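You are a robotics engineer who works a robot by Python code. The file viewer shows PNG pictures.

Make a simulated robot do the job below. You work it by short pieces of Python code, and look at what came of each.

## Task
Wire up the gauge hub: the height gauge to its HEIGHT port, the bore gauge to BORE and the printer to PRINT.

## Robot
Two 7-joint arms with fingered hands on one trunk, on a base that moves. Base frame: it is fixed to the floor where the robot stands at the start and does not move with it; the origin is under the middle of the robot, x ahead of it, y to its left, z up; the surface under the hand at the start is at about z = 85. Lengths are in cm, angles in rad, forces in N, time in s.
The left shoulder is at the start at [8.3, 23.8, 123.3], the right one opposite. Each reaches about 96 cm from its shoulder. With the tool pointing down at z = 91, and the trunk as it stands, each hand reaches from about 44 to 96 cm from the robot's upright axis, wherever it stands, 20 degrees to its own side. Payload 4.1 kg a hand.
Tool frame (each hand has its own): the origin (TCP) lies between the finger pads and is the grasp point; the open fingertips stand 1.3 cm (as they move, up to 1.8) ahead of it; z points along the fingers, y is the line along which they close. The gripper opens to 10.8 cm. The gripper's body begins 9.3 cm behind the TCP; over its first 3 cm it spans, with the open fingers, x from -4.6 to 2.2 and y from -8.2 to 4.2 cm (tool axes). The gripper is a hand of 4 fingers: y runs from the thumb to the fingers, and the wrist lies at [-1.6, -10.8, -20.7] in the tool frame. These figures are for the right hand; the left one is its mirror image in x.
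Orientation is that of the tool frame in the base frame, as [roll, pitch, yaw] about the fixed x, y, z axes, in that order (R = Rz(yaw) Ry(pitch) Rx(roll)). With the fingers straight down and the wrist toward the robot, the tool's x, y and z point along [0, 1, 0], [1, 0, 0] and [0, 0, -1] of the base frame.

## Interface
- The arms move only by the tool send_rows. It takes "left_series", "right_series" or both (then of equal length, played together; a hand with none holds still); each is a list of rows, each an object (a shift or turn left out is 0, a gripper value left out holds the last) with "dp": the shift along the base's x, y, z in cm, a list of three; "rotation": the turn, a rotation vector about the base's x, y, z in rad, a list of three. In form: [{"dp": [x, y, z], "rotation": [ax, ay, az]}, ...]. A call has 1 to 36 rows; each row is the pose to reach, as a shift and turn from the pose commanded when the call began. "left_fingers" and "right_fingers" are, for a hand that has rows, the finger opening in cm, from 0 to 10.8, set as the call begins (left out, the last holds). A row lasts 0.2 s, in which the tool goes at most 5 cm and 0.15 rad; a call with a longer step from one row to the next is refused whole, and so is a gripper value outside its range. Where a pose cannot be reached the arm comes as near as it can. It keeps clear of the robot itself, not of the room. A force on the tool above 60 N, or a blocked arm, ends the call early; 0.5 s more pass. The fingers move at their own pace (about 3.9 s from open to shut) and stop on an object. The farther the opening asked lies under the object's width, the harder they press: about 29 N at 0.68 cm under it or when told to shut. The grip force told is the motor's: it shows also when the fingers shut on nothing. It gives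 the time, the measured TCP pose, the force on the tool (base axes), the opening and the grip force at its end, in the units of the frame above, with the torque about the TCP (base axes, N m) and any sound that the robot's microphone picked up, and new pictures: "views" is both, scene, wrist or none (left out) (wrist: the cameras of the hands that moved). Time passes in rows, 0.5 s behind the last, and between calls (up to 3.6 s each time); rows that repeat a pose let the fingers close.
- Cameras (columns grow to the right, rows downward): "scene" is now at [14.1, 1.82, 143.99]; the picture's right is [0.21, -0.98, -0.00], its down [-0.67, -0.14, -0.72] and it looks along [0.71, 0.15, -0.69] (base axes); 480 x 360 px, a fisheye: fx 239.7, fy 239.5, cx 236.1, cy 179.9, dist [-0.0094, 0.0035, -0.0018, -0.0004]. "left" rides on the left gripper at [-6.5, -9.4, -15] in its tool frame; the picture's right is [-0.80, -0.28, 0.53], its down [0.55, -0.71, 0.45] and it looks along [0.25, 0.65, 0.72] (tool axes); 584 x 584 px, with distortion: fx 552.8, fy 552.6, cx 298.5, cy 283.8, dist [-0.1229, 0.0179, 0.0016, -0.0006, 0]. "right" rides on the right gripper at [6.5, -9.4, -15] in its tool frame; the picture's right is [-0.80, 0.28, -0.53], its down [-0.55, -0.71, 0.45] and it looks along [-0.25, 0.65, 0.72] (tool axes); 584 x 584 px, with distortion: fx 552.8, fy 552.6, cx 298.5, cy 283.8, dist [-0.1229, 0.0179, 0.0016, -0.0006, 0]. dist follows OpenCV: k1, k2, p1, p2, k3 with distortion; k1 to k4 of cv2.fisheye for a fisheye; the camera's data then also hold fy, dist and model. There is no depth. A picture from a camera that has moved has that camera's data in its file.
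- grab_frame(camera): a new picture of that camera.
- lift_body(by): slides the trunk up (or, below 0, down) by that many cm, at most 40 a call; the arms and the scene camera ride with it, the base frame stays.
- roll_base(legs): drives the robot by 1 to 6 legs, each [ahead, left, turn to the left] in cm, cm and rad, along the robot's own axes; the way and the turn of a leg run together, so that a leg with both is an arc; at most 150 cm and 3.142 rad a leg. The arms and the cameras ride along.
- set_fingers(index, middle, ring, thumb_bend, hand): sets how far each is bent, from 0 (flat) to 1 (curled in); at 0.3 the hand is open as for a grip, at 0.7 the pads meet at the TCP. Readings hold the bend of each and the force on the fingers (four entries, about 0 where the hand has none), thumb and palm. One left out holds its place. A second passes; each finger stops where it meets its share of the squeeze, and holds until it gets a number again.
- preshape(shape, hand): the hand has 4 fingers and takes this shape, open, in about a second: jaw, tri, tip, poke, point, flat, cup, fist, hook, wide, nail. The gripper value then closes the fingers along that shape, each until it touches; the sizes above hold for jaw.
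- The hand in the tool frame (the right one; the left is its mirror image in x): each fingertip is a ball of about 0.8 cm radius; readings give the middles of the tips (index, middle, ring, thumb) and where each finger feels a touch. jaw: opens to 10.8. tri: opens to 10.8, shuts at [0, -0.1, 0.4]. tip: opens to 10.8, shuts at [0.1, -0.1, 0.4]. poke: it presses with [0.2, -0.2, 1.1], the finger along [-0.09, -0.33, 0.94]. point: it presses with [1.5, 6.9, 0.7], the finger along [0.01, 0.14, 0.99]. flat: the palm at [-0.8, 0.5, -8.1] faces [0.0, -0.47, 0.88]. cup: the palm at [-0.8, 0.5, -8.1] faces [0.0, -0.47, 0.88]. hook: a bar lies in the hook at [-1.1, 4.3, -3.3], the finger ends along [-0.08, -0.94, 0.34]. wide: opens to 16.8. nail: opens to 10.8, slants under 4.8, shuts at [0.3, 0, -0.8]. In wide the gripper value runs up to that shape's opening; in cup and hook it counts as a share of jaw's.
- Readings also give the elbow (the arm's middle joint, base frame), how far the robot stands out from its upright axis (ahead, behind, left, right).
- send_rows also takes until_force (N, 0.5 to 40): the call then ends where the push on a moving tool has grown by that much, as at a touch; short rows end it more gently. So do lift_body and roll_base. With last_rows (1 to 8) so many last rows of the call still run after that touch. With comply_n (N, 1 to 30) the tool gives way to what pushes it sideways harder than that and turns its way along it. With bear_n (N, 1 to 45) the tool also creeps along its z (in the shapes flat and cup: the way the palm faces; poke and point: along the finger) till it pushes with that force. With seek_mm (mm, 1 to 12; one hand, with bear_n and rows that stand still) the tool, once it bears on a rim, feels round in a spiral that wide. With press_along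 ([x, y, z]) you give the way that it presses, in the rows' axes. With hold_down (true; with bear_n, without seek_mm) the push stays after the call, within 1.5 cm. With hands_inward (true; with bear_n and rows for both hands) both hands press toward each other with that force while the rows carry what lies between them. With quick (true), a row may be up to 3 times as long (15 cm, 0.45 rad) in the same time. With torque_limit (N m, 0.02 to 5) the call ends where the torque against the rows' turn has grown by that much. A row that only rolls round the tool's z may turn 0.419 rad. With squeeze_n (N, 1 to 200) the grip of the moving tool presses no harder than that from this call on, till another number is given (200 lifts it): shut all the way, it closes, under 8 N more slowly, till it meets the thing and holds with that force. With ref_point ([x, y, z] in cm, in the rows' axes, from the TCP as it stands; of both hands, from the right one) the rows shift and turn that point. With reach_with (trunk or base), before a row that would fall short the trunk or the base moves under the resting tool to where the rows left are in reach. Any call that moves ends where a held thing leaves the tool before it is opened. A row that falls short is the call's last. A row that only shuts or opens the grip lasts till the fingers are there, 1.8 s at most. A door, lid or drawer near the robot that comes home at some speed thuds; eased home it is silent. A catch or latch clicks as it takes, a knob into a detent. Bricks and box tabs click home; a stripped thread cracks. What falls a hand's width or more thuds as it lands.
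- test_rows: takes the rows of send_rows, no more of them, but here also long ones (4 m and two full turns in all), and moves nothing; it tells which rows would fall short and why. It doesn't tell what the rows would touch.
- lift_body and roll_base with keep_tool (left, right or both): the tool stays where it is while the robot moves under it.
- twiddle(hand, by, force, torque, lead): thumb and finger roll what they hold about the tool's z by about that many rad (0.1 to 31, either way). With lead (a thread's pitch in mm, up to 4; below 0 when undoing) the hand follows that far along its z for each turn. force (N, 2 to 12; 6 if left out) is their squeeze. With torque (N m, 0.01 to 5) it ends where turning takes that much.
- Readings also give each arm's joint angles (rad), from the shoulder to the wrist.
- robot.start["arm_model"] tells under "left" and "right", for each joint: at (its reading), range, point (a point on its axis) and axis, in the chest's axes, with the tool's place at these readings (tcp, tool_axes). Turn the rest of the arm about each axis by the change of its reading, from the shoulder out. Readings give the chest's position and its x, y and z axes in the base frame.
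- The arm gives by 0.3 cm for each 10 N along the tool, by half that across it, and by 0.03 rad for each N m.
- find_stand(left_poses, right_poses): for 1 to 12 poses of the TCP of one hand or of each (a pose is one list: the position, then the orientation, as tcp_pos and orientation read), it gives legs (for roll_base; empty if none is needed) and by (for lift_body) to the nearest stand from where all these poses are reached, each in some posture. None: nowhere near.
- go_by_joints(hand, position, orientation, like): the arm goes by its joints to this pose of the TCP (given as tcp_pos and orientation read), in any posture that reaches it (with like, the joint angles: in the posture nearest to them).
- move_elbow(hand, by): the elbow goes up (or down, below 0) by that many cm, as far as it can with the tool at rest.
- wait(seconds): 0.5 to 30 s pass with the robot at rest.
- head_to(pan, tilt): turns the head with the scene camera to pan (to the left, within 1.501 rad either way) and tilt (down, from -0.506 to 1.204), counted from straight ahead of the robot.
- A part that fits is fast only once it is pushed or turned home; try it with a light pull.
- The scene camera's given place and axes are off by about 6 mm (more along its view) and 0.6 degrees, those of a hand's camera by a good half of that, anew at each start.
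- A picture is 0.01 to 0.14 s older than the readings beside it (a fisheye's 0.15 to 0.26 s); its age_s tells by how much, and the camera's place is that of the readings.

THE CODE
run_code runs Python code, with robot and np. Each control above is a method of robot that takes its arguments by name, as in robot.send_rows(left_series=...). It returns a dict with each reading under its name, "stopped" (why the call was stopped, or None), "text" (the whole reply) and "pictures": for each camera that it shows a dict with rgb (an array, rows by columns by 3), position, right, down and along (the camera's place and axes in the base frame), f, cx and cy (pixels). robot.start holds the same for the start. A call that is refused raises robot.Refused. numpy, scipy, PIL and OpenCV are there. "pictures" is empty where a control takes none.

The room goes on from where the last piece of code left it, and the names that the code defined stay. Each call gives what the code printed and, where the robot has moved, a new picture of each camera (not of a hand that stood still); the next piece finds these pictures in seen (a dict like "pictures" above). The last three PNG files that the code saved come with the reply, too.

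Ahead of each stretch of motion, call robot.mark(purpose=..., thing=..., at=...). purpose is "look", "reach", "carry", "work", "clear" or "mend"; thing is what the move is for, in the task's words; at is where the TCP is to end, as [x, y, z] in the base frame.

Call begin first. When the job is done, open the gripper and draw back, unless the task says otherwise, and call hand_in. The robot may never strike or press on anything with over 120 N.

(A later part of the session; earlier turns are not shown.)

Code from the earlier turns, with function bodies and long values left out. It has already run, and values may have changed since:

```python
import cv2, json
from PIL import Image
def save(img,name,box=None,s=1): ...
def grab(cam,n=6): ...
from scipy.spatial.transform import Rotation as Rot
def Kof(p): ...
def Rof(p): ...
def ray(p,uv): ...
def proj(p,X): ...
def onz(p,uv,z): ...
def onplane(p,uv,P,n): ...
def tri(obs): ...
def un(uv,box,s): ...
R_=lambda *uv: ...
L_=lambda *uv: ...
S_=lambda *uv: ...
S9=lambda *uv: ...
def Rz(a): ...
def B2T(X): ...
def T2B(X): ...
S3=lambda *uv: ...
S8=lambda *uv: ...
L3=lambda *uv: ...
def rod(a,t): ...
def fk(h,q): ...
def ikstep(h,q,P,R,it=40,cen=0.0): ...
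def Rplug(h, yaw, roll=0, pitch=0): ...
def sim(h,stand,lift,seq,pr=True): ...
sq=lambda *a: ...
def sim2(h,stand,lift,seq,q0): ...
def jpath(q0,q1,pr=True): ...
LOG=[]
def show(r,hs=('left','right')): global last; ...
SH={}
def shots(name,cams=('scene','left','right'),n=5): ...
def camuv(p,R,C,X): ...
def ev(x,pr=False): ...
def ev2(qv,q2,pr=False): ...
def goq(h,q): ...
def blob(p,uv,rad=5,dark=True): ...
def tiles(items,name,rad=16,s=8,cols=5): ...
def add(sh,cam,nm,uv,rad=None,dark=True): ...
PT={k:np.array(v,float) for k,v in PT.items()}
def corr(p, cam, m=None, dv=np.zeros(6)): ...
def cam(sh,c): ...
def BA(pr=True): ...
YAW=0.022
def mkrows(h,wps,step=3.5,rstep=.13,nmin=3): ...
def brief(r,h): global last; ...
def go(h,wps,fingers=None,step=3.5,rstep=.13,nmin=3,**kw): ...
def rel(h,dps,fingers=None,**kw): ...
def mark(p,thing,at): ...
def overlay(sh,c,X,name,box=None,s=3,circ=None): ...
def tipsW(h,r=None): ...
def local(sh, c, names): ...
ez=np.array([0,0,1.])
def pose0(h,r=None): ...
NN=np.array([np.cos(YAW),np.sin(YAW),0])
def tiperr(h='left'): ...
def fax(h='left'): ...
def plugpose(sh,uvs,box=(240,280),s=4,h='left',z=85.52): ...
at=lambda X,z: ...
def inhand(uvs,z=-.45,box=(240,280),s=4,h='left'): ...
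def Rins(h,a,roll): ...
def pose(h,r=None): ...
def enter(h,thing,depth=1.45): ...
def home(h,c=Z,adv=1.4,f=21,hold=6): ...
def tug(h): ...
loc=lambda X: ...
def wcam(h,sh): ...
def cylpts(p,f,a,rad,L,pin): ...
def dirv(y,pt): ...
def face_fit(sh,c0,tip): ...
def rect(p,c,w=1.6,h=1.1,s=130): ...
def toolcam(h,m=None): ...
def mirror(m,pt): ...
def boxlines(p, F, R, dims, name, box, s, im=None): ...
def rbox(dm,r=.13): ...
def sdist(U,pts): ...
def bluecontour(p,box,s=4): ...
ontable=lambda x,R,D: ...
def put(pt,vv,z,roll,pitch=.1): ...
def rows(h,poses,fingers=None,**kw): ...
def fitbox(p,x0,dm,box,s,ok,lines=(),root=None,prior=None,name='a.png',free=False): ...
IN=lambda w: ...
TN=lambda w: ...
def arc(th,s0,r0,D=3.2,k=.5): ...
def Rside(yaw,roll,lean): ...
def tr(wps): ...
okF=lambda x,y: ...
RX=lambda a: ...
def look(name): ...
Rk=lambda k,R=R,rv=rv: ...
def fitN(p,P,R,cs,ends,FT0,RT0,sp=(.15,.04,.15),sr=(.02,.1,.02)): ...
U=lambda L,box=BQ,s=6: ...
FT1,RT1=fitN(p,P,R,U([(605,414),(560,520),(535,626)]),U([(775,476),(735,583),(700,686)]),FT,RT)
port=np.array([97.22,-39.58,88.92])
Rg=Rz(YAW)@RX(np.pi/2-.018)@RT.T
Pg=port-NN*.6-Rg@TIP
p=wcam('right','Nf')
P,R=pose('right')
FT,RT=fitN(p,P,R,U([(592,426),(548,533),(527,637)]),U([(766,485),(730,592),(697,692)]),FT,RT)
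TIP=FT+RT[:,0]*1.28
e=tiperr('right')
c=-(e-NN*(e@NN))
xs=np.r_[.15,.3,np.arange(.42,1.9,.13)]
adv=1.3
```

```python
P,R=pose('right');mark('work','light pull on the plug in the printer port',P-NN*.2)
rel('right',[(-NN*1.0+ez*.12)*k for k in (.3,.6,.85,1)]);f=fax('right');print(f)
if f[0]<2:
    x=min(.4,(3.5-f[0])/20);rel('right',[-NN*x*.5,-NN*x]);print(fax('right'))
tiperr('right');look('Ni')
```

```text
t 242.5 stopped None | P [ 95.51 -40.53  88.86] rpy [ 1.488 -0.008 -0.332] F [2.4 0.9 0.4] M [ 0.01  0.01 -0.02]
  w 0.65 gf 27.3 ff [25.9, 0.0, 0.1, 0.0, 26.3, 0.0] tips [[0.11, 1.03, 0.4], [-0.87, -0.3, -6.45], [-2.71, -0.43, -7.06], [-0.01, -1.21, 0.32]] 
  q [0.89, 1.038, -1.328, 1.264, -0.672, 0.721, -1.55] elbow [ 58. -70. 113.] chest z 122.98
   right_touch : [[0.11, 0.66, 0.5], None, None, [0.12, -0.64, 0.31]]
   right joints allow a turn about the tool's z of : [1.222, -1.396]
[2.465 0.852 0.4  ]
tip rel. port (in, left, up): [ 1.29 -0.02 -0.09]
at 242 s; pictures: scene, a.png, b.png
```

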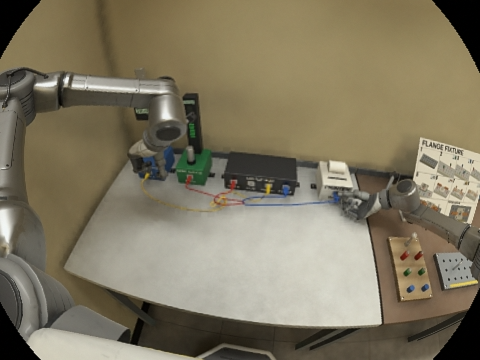

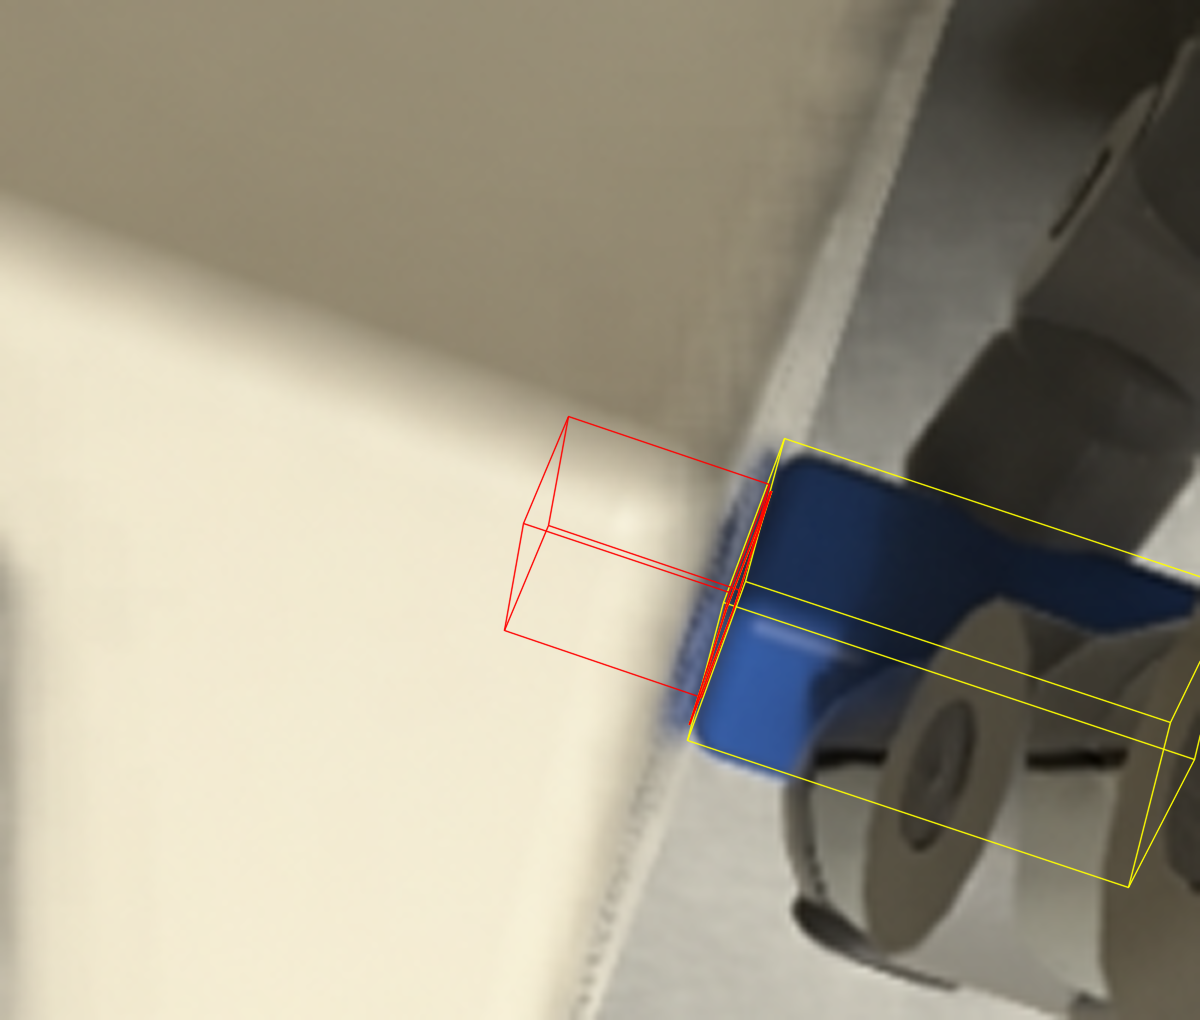

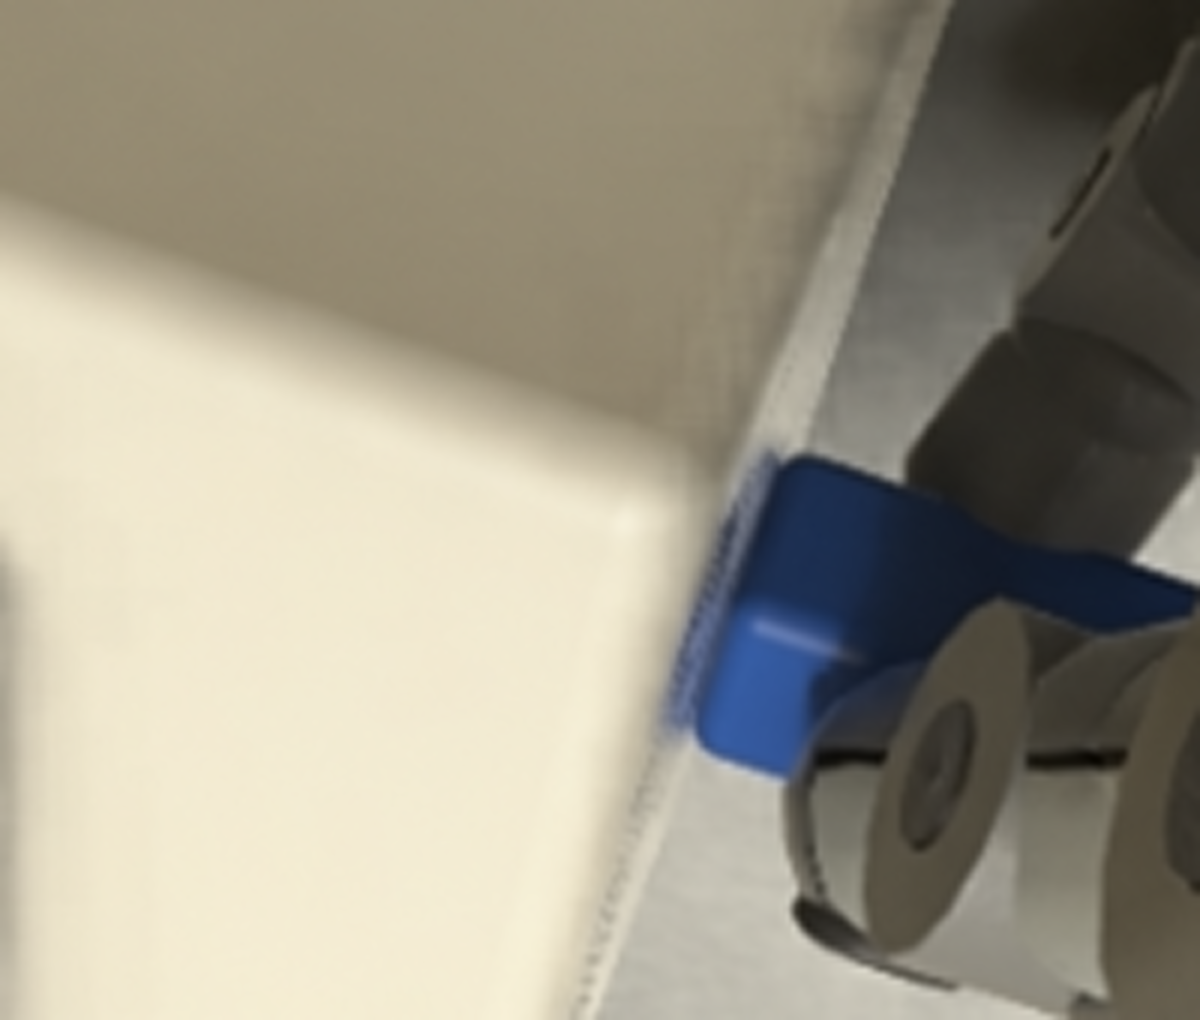

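```python
P,R=pose('right')
Pe=np.array([86.,-41.,97.5]);ro=lambda a,R=R:Rot.from_rotvec(-NN*a).as_matrix()@R
mark('clear','plug in the printer port',Pe)
rows('right',[(P+NN*.1+ez*.1*k,ro(.05*k)) for k in (0,0,.5,1)],fingers=2.4)
print(tipsW('right').round(2))
if last['right_grasp_force']<3 and np.linalg.norm(fax('right'))<6 and last['right_grip_width']>1.7:
    P,R=pose('right')
    go('right',[(P+np.array([-.9,-2.4,.3]),R),(P+np.array([-3.5,-2.8,3]),ro(.15)),(Pe,ro(.3))],step=1.6)
shots('end')
save(SH['end']['scene']['rgb'],'a.png',(130,140,370,240),5)
save(SH['end']['right']['rgb'],'b.png',(0,250,300,584),3)
save(SH['end']['left']['rgb'],'c.png',None,2)
```

```text
t 243.8 stopped None | P [ 95.55 -40.47  89.04] rpy [ 1.438 -0.023 -0.332] F [0.8 0.2 0.5] M [ 0.   -0.03  0.03]
  w 2.48 gf 0.0 ff [0.0, 0.0, 0.0, 0.0, 0.1, 0.0] tips [[0.01, 2.06, 0.36], [-1.01, -0.49, -5.69], [-2.74, -0.91, -6.31], [-0.07, -2.08, 0.3]] 
  q [0.93, 1.051, -1.367, 1.279, -0.721, 0.707, -1.496] elbow [ 58. -71. 114.] chest z 123.05
   right joints allow a turn about the tool's z of : [1.222, -1.396]
[[ 95.63 -40.41  86.95]
 [ 92.75 -45.4   90.26]
 [ 90.92 -45.36  90.71]
 [ 95.62 -39.89  91.06]]
t 246.6 stopped None | P [ 86.04 -41.06  97.6 ] rpy [ 1.209 -0.11  -0.313] F [ 0.1 -0.2 -0.6] M [ 0.03 -0.02  0.  ]
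  w 2.48 gf 0.1 ff [0.0, 0.1, 0.0, 0.0, 0.1, 0.0] tips [[0.01, 2.06, 0.36], [-0.95, -0.4, -5.13], [-2.64, -0.73, -6.07], [-0.1, -2.06, 0.27]] 
  q [1.241, 1.372, -1.59, 1.784, -1.124, 0.63, -0.96] elbow [ 54. -75. 127.] chest z 122.81
   right joints allow a turn about the tool's z of : [6.283, -4.014]
at 247 s; pictures: scene, right, a.png, b.png, c.png
```

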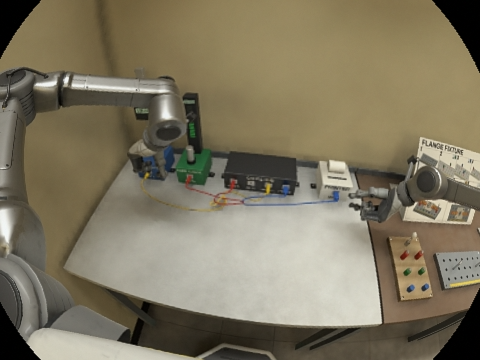

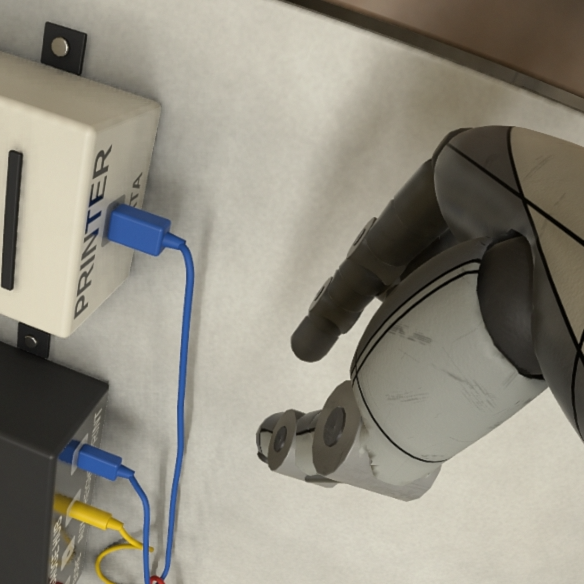

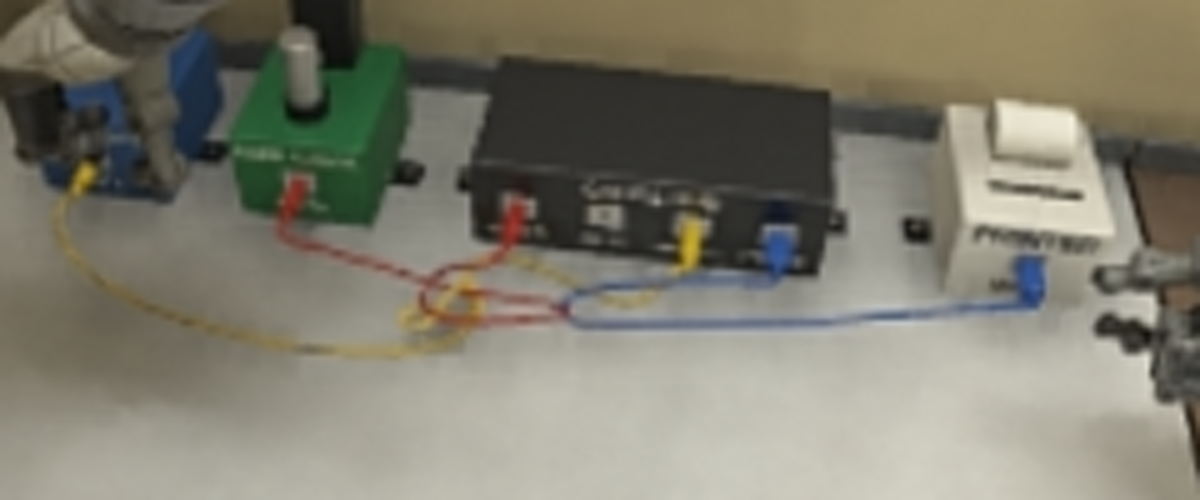

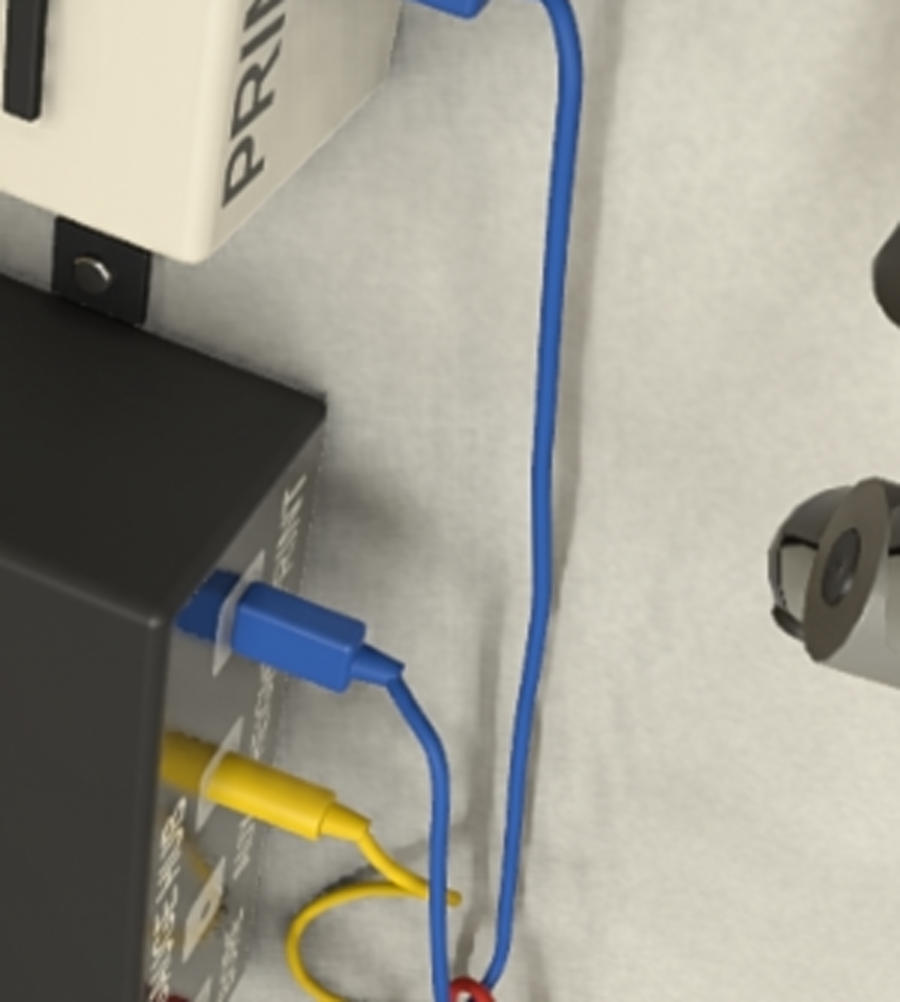

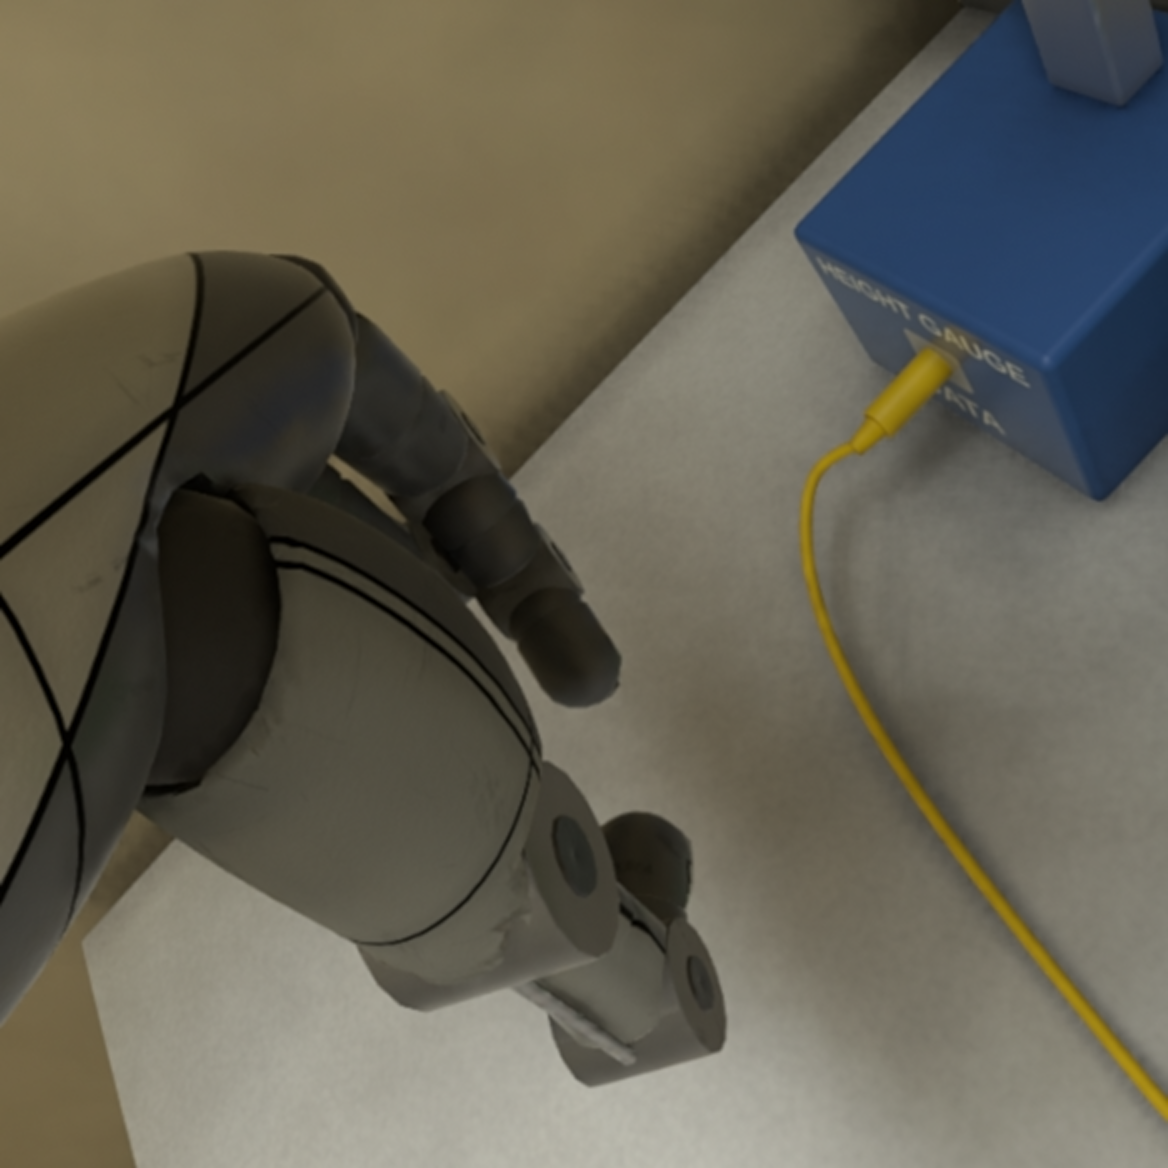

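```python
shots('end2',('scene',),n=14)
ims=[]
for sh in ('Fu','end2'):
    p=cam(sh,'scene');row=[]
    for k in ('BG','BORE','HEIGHT','PRINT'):
        u=proj(p,PT[k]-NN*1.5)[0];s=12
        M=np.array([[s,0,150-s*u[0]],[0,s,180-s*u[1]]],float)
        im=cv2.warpAffine(np.clip(p['rgb'],0,255).astype(np.uint8),M,(300,360),flags=cv2.INTER_CUBIC)
        for x in (0,3.):
            v=(proj(p,PT[k]-NN*x)[0]-u)*s+[150,180];cv2.line(im,(int(v[0])+45,int(v[1])),(int(v[0])+80,int(v[1])),(0,255,255),1)
        row.append(im)
    ims.append(np.hstack(row))
Image.fromarray(np.vstack(ims)).save('a.png')
print([(r['time_s'],r['heard']) for r in LOG if 'heard' in r])
save(SH['end']['right']['rgb'],'b.png',(70,160,210,280),7)
```

```text
[(56.7, 'snap'), (86.6, 'snap'), (111.8, 'snap'), (138.1, 'snap'), (200.4, 'snap'), (241.2, 'snap')]
at 247 s; pictures: a.png, b.png
```

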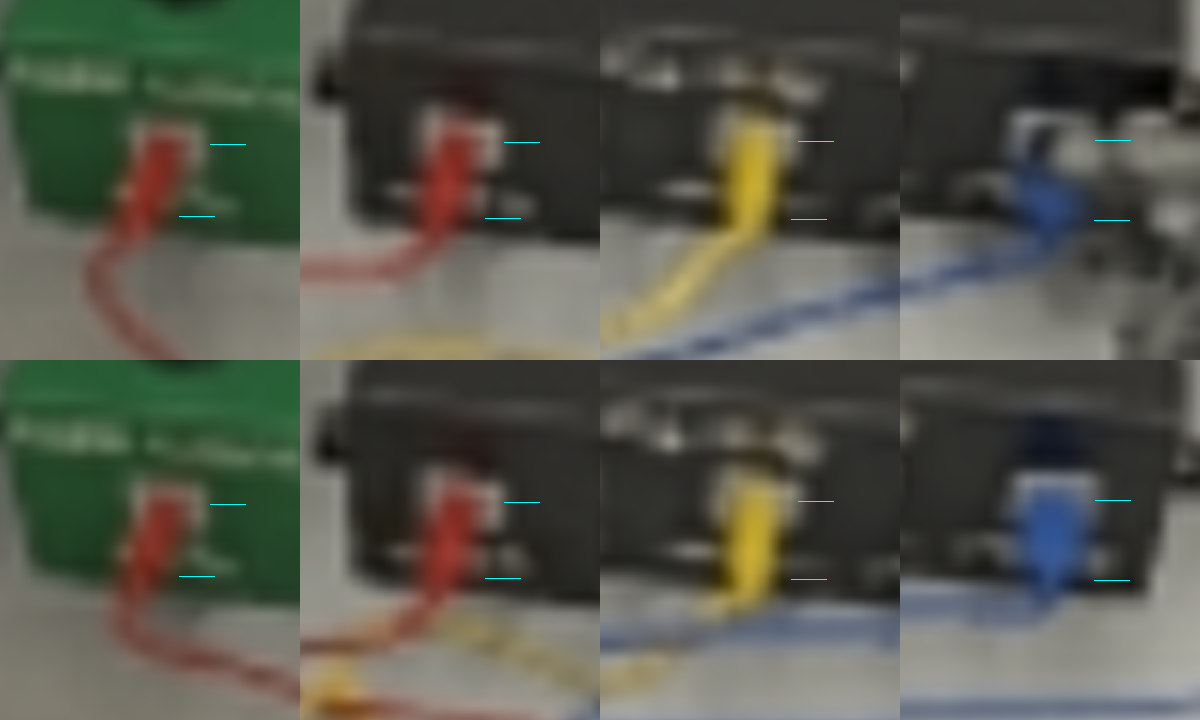

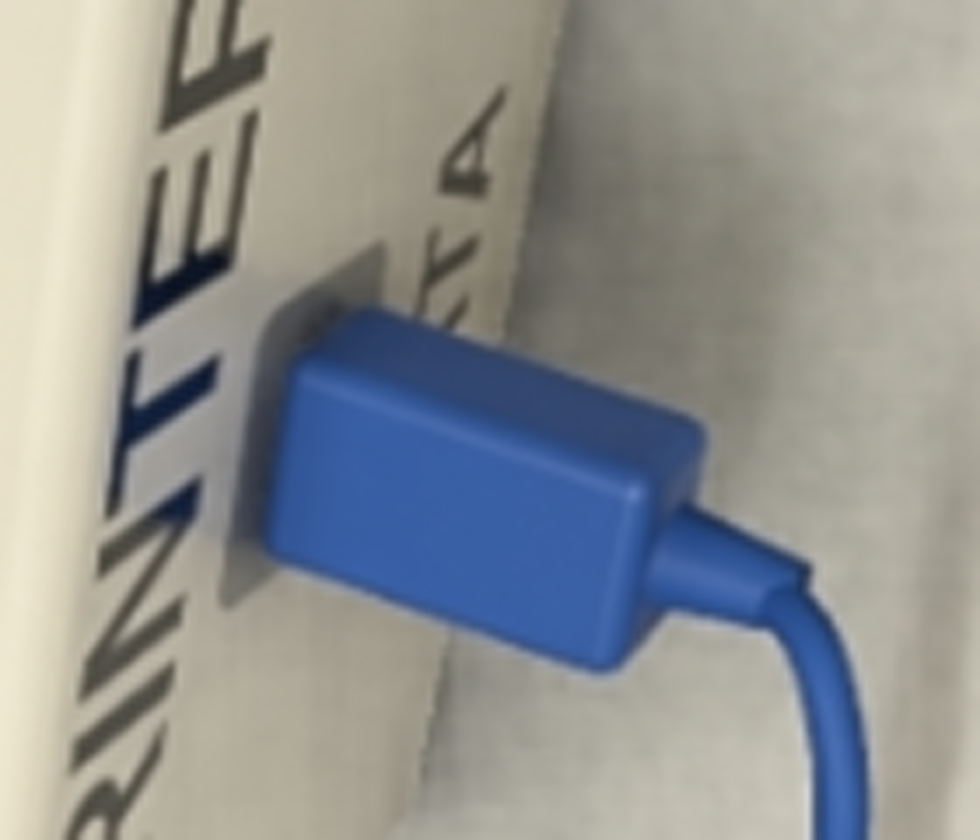

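Request:
hand_in()

```text
Handed in.
```

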